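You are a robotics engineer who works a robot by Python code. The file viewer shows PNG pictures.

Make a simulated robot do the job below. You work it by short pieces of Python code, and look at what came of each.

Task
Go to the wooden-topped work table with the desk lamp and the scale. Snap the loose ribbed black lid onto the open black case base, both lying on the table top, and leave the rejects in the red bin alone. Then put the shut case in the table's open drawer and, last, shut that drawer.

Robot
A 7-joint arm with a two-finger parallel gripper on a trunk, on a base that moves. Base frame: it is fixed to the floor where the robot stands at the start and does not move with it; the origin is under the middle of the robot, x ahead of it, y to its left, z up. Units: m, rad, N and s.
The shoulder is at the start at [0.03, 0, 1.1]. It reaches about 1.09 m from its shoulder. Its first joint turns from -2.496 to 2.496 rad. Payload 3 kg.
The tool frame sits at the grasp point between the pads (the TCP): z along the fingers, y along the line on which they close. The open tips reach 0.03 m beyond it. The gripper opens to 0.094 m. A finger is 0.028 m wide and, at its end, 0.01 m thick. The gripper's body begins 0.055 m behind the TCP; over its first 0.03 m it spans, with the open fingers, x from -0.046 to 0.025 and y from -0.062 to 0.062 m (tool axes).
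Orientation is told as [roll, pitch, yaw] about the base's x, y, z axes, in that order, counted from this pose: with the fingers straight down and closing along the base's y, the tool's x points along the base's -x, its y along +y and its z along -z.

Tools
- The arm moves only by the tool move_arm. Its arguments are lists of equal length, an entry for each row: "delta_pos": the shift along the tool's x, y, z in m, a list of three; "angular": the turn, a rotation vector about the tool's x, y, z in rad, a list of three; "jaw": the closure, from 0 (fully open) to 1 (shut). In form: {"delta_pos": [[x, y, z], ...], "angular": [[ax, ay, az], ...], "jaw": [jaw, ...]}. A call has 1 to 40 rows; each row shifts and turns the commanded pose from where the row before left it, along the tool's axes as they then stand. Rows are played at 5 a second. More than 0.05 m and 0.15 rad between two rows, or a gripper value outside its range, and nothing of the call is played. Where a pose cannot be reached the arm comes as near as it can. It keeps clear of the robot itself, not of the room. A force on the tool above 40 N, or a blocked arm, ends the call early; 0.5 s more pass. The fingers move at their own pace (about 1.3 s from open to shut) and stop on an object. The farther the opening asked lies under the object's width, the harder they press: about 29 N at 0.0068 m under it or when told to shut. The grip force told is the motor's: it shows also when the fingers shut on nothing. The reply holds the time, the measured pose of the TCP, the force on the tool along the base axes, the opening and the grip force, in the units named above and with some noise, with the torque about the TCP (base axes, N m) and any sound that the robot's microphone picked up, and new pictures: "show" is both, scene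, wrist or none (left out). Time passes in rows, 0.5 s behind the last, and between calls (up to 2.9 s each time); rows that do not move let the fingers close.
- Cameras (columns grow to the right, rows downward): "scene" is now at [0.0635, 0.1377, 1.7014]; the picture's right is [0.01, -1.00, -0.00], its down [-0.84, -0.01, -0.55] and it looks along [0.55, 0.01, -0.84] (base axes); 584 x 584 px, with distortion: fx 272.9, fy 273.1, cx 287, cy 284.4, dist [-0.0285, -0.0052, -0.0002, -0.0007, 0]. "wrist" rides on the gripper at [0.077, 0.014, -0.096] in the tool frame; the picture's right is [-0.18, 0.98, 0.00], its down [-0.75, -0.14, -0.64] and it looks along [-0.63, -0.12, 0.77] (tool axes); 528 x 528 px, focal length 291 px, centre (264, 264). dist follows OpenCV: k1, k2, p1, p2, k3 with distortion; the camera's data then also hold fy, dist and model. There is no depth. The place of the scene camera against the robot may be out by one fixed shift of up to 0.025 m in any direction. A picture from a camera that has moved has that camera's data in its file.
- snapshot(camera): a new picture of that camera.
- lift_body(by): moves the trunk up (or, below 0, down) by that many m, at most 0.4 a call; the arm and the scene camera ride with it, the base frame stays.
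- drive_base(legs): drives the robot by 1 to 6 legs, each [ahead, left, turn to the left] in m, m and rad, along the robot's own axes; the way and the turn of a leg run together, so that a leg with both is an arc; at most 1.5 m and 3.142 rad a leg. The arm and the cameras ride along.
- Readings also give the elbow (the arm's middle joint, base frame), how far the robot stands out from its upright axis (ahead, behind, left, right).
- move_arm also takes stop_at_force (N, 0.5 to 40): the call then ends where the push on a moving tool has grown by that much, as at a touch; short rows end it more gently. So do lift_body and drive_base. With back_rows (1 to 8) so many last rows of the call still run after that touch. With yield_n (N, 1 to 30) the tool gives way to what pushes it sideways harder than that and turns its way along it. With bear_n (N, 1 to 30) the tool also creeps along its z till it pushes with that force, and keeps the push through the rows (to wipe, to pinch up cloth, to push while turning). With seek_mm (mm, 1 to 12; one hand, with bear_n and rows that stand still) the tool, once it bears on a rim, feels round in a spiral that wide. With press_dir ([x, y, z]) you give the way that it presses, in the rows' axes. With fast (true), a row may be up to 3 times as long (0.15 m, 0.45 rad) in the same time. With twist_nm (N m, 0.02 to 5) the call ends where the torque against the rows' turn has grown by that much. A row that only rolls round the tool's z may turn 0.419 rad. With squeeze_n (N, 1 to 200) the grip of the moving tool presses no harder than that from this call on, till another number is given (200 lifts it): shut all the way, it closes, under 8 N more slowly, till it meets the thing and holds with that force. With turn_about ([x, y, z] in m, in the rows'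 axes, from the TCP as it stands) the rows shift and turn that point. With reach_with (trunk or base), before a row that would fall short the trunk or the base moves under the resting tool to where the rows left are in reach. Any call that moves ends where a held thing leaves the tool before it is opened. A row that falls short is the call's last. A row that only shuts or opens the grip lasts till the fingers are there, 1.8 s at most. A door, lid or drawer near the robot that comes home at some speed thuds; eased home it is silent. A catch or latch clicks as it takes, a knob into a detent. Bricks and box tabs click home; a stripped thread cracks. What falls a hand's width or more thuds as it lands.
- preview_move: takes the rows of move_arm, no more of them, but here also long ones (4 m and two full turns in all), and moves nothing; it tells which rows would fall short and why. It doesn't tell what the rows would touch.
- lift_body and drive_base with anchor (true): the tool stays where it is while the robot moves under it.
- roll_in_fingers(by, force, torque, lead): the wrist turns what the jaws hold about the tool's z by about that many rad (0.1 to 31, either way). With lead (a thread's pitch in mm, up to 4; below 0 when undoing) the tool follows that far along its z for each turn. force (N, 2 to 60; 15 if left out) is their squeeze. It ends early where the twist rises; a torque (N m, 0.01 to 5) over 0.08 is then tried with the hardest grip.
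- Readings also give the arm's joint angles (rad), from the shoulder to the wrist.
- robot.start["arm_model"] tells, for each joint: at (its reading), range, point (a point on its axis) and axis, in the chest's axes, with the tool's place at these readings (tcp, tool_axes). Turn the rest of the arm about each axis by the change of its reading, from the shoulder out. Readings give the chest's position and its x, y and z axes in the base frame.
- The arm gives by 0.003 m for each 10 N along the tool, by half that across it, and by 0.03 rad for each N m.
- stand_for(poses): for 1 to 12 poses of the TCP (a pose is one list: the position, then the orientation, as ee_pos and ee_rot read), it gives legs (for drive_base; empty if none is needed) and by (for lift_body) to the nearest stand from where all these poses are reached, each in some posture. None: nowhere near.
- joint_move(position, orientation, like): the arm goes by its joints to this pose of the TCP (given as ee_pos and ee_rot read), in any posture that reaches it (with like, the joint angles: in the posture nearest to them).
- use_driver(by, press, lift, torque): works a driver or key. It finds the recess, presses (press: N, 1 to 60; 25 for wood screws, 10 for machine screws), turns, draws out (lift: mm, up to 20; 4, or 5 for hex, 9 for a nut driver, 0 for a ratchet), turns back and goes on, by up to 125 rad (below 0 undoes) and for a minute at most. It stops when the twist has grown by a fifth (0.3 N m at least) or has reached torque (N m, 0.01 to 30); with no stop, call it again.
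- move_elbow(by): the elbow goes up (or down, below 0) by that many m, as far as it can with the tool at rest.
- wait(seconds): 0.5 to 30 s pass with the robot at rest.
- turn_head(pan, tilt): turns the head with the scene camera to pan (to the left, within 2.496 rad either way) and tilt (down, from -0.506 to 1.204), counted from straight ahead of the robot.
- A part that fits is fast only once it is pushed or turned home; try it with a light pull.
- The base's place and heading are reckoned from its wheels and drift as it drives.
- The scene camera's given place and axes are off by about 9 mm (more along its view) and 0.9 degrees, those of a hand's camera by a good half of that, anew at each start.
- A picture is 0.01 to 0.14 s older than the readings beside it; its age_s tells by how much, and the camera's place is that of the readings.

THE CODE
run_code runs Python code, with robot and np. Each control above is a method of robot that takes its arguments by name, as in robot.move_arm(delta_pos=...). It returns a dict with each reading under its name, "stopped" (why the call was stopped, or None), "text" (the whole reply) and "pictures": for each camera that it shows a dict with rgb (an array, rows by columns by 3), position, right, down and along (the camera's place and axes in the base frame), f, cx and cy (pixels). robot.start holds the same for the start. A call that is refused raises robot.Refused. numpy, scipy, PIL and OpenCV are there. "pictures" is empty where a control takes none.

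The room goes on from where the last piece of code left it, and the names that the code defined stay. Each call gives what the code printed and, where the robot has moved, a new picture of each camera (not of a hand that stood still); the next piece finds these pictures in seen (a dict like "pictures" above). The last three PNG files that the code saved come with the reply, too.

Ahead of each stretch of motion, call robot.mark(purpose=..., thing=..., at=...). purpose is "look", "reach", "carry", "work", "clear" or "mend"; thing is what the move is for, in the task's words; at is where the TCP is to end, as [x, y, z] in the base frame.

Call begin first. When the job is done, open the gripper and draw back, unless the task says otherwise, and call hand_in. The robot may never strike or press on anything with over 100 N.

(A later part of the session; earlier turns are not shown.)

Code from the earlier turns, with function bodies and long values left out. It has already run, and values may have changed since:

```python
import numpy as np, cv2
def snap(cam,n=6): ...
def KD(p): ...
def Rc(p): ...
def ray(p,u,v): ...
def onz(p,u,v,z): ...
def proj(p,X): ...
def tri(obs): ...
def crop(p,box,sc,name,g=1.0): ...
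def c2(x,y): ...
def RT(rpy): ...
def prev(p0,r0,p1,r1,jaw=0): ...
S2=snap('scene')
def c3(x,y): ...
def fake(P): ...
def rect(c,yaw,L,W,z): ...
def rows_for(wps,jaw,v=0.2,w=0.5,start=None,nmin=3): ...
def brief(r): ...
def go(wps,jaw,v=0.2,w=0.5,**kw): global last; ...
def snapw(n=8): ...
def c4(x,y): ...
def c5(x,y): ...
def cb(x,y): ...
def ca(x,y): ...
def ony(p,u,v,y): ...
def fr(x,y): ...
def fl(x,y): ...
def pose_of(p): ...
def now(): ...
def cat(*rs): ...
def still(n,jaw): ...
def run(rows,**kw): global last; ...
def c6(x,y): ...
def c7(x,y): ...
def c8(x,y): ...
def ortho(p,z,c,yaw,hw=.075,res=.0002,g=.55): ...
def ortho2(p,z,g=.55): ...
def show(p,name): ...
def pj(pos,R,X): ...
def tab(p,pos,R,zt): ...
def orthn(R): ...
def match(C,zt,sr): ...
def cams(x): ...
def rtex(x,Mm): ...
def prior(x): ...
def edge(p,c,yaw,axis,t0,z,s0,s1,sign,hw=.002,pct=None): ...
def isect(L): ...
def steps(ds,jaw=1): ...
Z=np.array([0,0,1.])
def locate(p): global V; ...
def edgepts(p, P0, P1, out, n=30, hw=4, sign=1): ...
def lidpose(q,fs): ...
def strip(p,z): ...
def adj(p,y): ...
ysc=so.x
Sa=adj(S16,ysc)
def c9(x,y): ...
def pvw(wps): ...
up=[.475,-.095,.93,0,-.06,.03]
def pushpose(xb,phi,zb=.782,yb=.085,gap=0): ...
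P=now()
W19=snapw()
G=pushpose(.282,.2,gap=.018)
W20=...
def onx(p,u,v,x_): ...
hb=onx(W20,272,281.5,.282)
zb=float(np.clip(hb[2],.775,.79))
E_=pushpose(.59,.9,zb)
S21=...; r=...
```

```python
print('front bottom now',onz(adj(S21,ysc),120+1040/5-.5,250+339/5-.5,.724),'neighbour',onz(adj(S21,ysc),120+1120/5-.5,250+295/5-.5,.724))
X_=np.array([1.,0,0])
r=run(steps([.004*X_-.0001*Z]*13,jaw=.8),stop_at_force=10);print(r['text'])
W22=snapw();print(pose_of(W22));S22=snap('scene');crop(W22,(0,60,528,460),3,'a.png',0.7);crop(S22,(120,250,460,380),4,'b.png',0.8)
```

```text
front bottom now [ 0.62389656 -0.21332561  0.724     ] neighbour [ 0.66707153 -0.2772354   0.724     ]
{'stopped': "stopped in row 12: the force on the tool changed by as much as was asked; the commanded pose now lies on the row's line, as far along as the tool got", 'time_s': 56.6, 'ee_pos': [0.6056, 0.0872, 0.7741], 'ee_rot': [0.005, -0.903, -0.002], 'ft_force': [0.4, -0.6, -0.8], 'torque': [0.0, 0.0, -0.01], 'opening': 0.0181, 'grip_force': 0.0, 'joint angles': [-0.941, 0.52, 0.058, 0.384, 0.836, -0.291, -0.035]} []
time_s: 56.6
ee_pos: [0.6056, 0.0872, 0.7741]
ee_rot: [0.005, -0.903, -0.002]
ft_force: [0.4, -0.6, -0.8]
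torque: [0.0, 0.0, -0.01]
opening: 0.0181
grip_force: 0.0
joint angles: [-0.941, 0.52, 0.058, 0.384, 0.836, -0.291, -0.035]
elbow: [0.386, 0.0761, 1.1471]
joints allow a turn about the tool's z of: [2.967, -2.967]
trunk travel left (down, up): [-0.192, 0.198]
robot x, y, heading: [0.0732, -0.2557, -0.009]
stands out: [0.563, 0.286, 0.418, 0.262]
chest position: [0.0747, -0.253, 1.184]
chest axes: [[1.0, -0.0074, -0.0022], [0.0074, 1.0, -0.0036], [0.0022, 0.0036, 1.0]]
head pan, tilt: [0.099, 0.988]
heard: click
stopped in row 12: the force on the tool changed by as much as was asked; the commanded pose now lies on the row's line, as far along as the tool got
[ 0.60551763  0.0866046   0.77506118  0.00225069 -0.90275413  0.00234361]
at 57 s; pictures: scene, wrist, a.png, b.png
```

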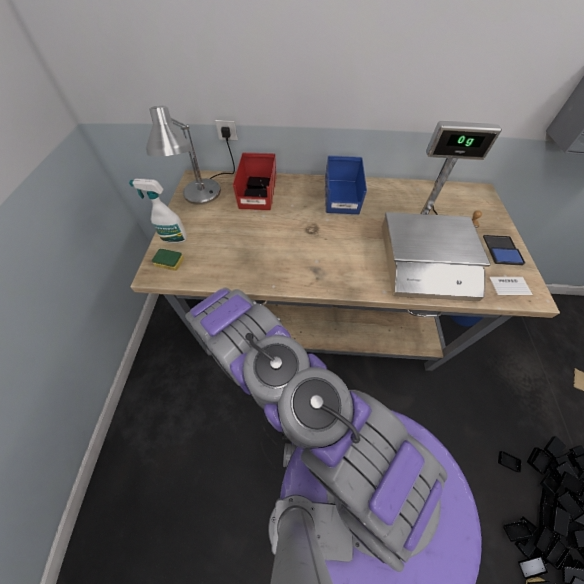

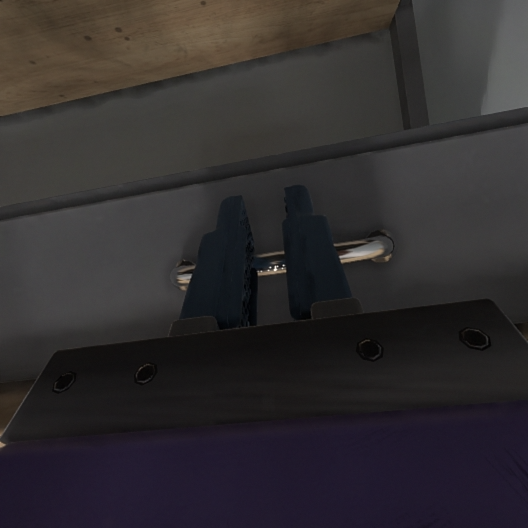

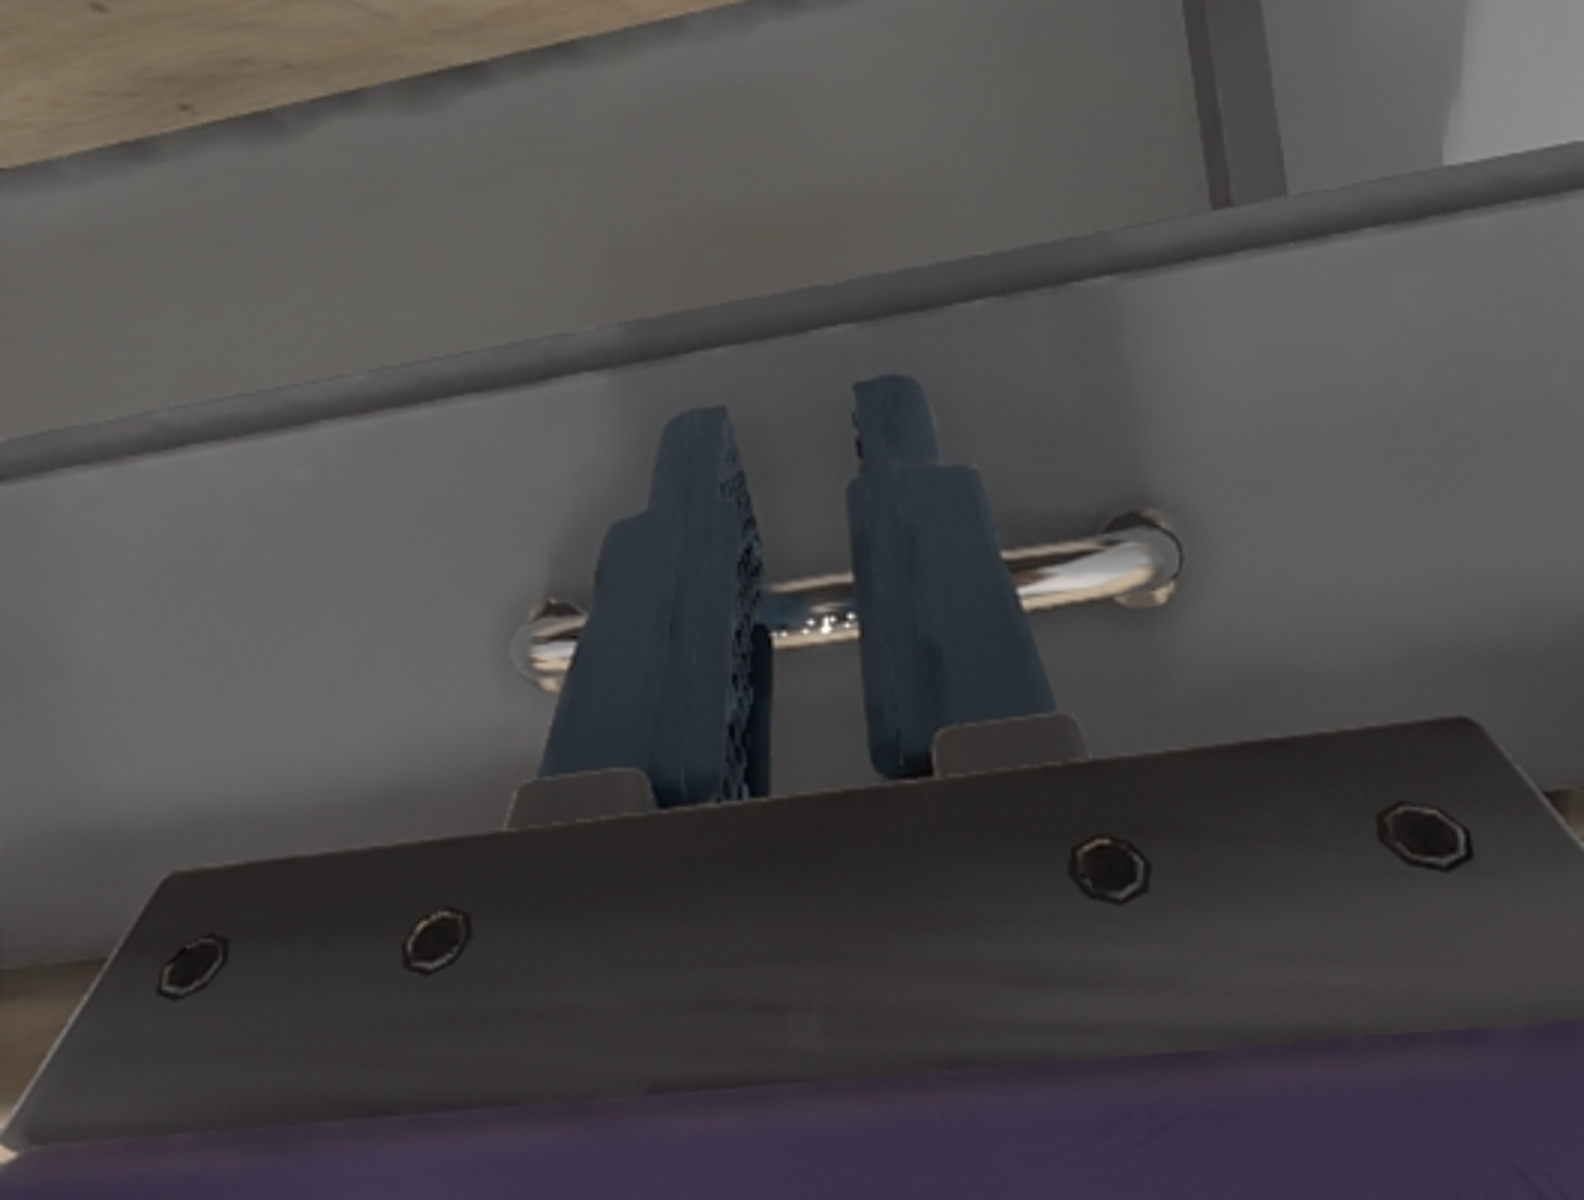

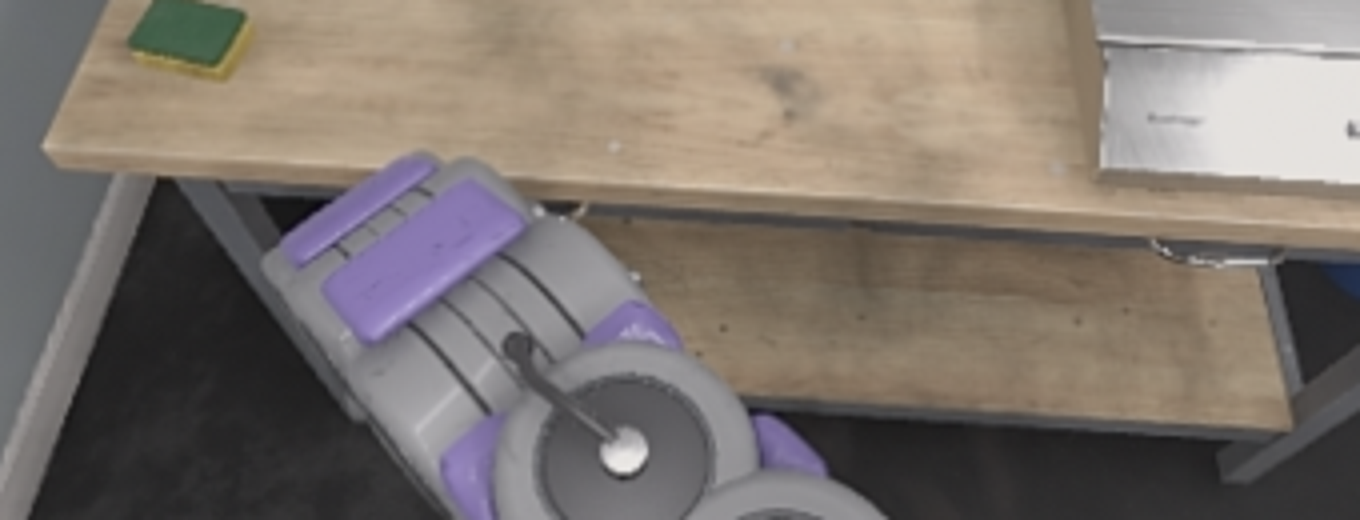

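```python
robot.mark(purpose='clear',thing='drawer',at=[0.45,0.07,0.85])
rows=rows_for([[.52,.085,.785,0,-.85,0],[.45,.07,.85,0,-.62,0]],0,v=0.13,start=now());rows['jaw'][:2]=[.8,.8]
r=run(rows);print(r['text'])
W23=snapw();S23=snap('scene');crop(W23,(0,60,528,460),3,'a.png',0.7);crop(S23,(120,90,570,380),3,'b.png',0.8);crop(S2,(120,90,570,380),3,'c.png',0.8)
```

```text
{'stopped': None, 'time_s': 59.1, 'ee_pos': [0.4501, 0.0724, 0.8493], 'ee_rot': [0.01, -0.626, -0.008], 'ft_force': [0.5, 0.2, -0.2], 'torque': [-0.02, 0.04, 0.0], 'opening': 0.0939, 'grip_force': 0.0, 'joint angles': [-1.063, 0.386, 0.026, 0.536, 0.853, -0.246, 0.201]} []
time_s: 59.1
ee_pos: [0.4501, 0.0724, 0.8493]
ee_rot: [0.01, -0.626, -0.008]
ft_force: [0.5, 0.2, -0.2]
torque: [-0.02, 0.04, 0.0]
opening: 0.0939
grip_force: 0.0
joint angles: [-1.063, 0.386, 0.026, 0.536, 0.853, -0.246, 0.201]
elbow: [0.3106, 0.0894, 1.2659]
joints allow a turn about the tool's z of: [3.491, -3.665]
trunk travel left (down, up): [-0.192, 0.198]
robot x, y, heading: [0.0731, -0.2557, -0.009]
stands out: [0.403, 0.286, 0.431, 0.262]
chest position: [0.0744, -0.2545, 1.1847]
chest axes: [[1.0, -0.0074, -0.0015], [0.0074, 1.0, -0.0036], [0.0015, 0.0036, 1.0]]
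head pan, tilt: [0.099, 0.988]
at 59 s; pictures: scene, wrist, a.png, b.png, c.png
```

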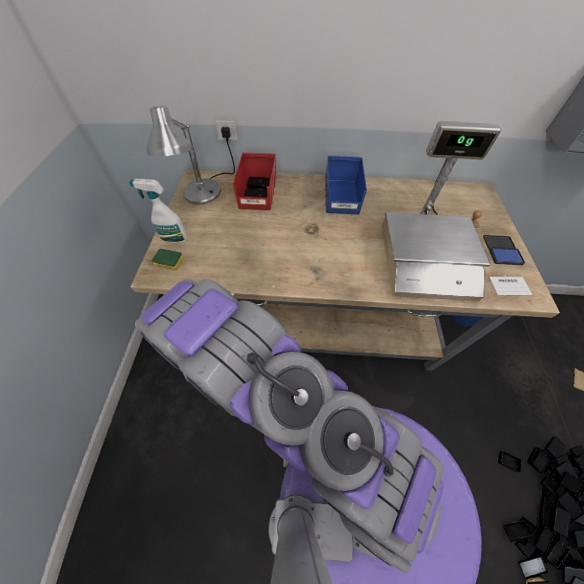

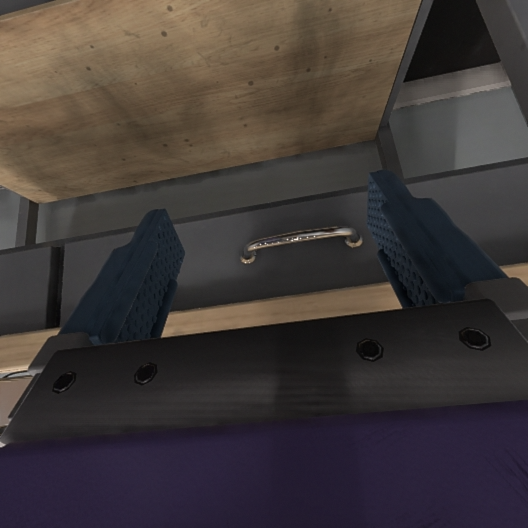

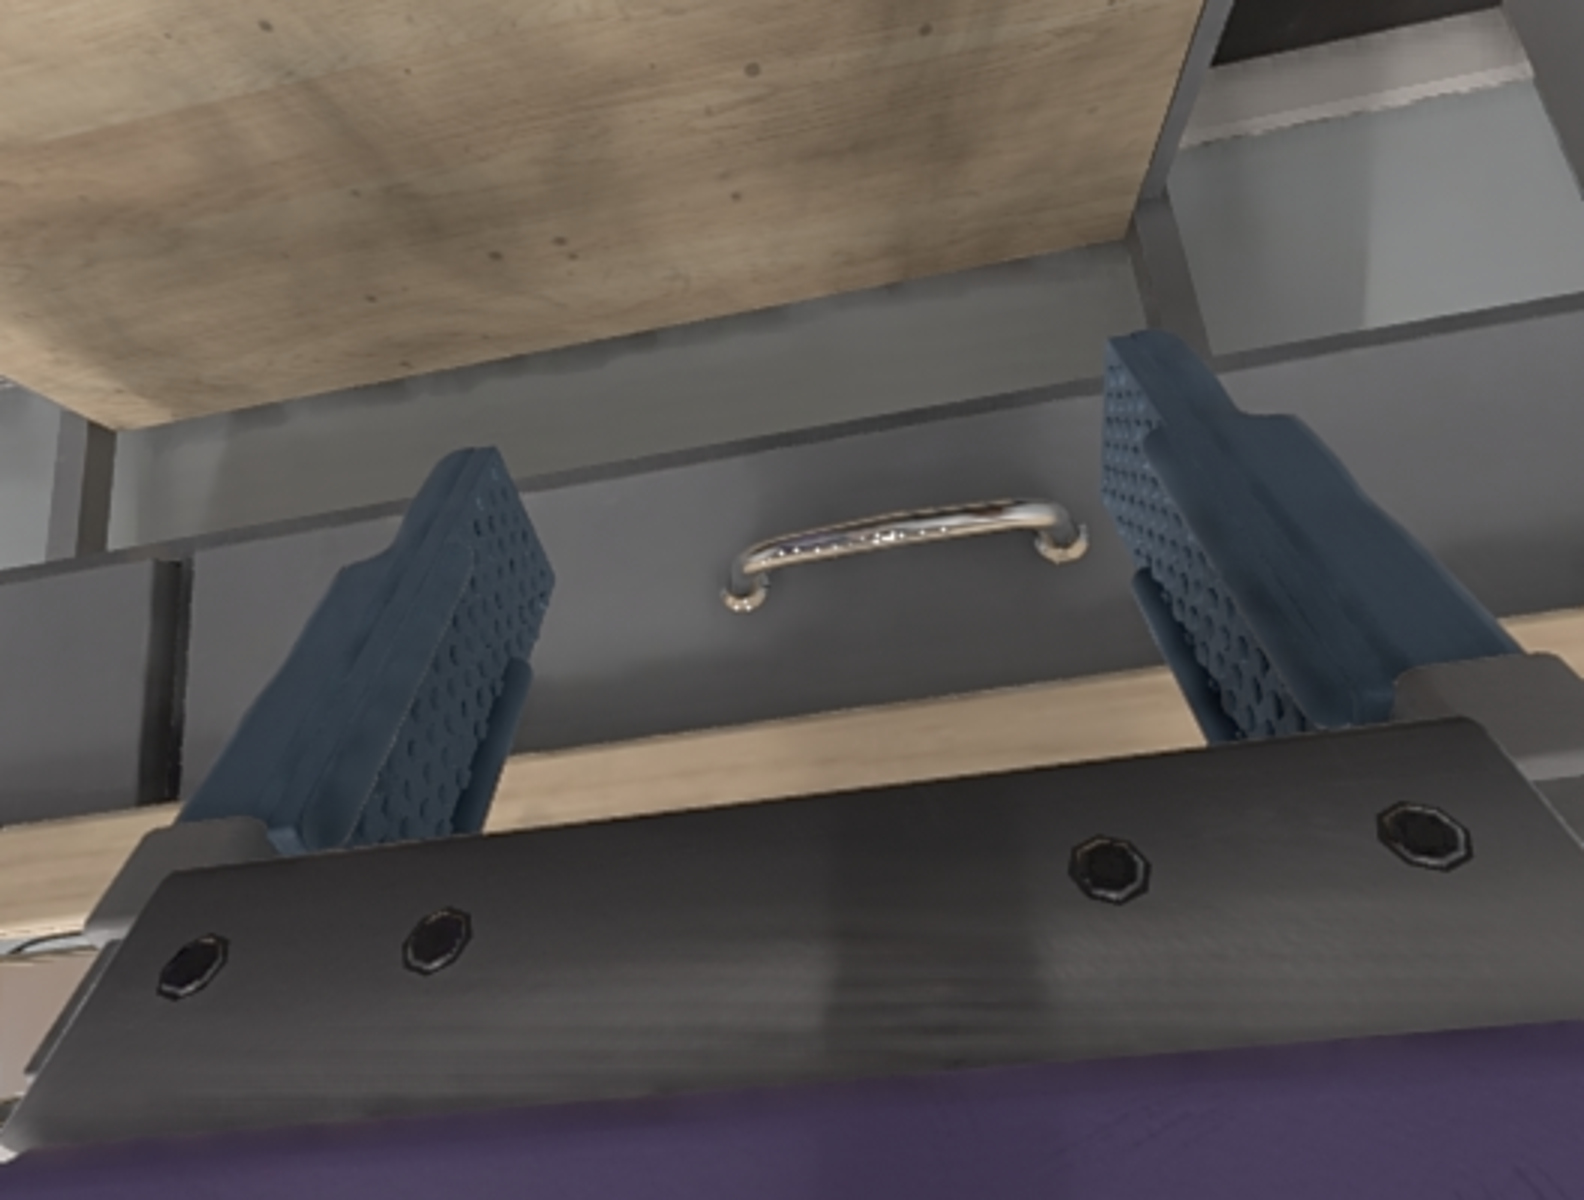

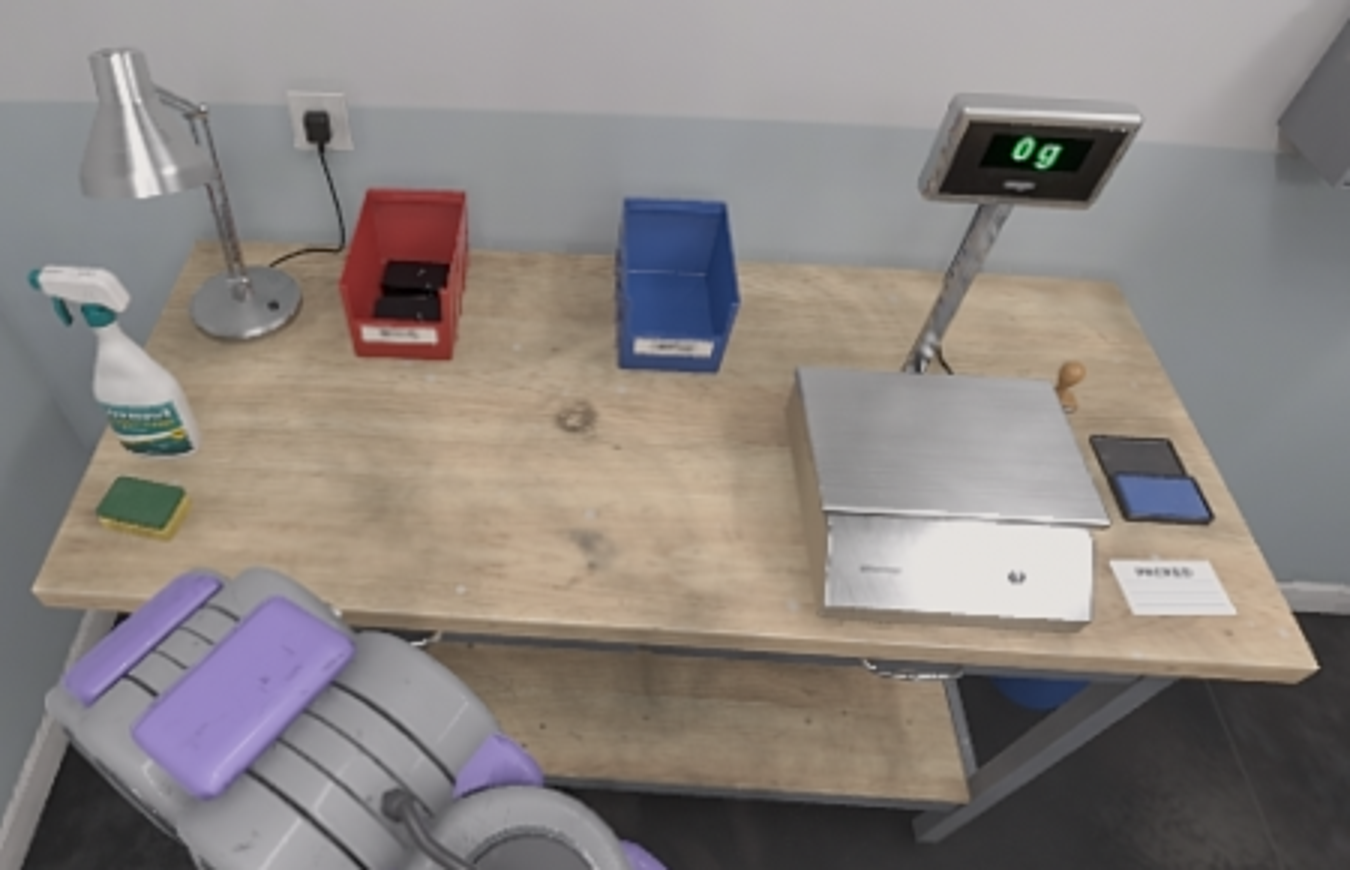

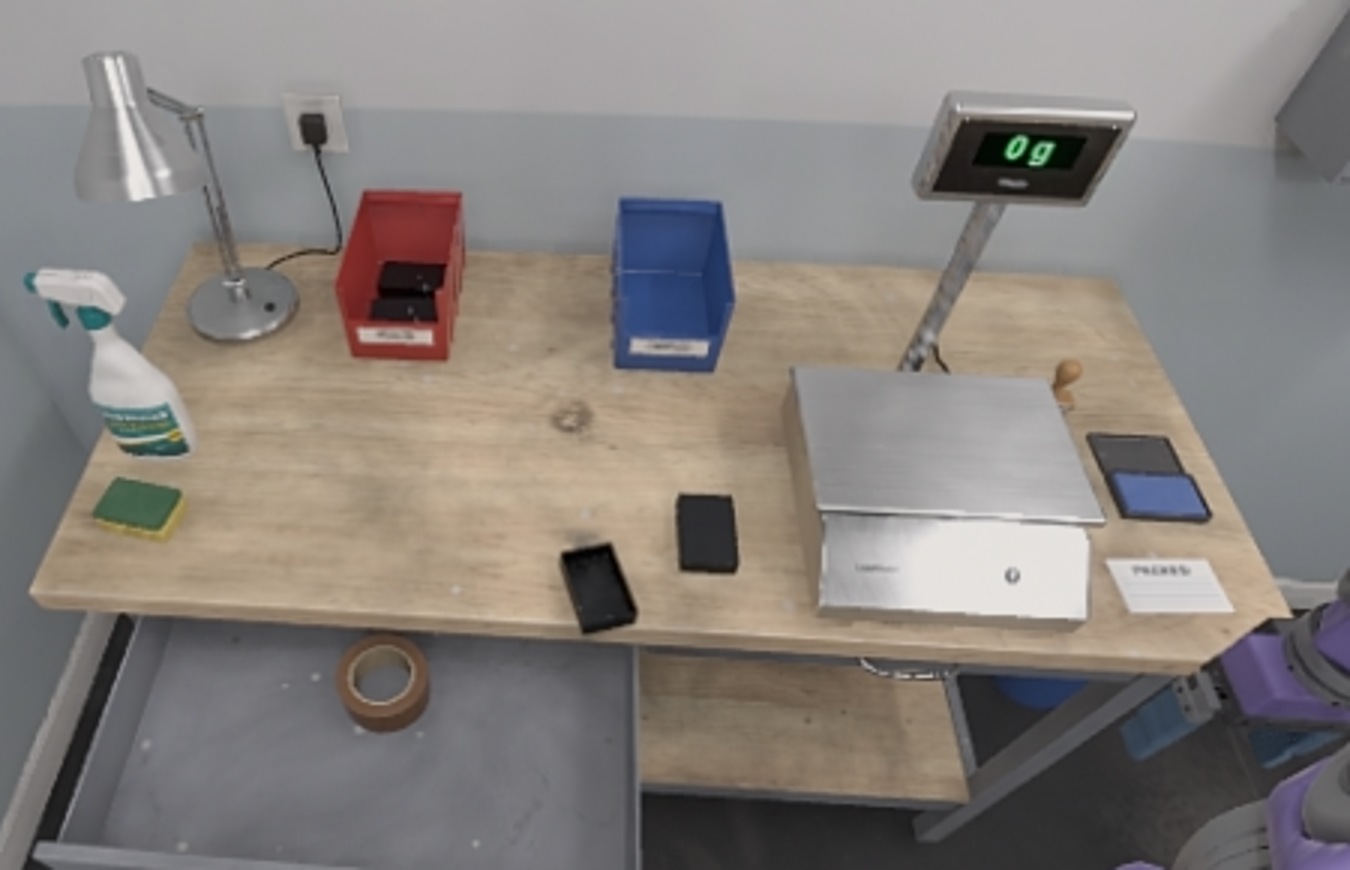

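Request:
hand_in()

```text
Handed in.
```

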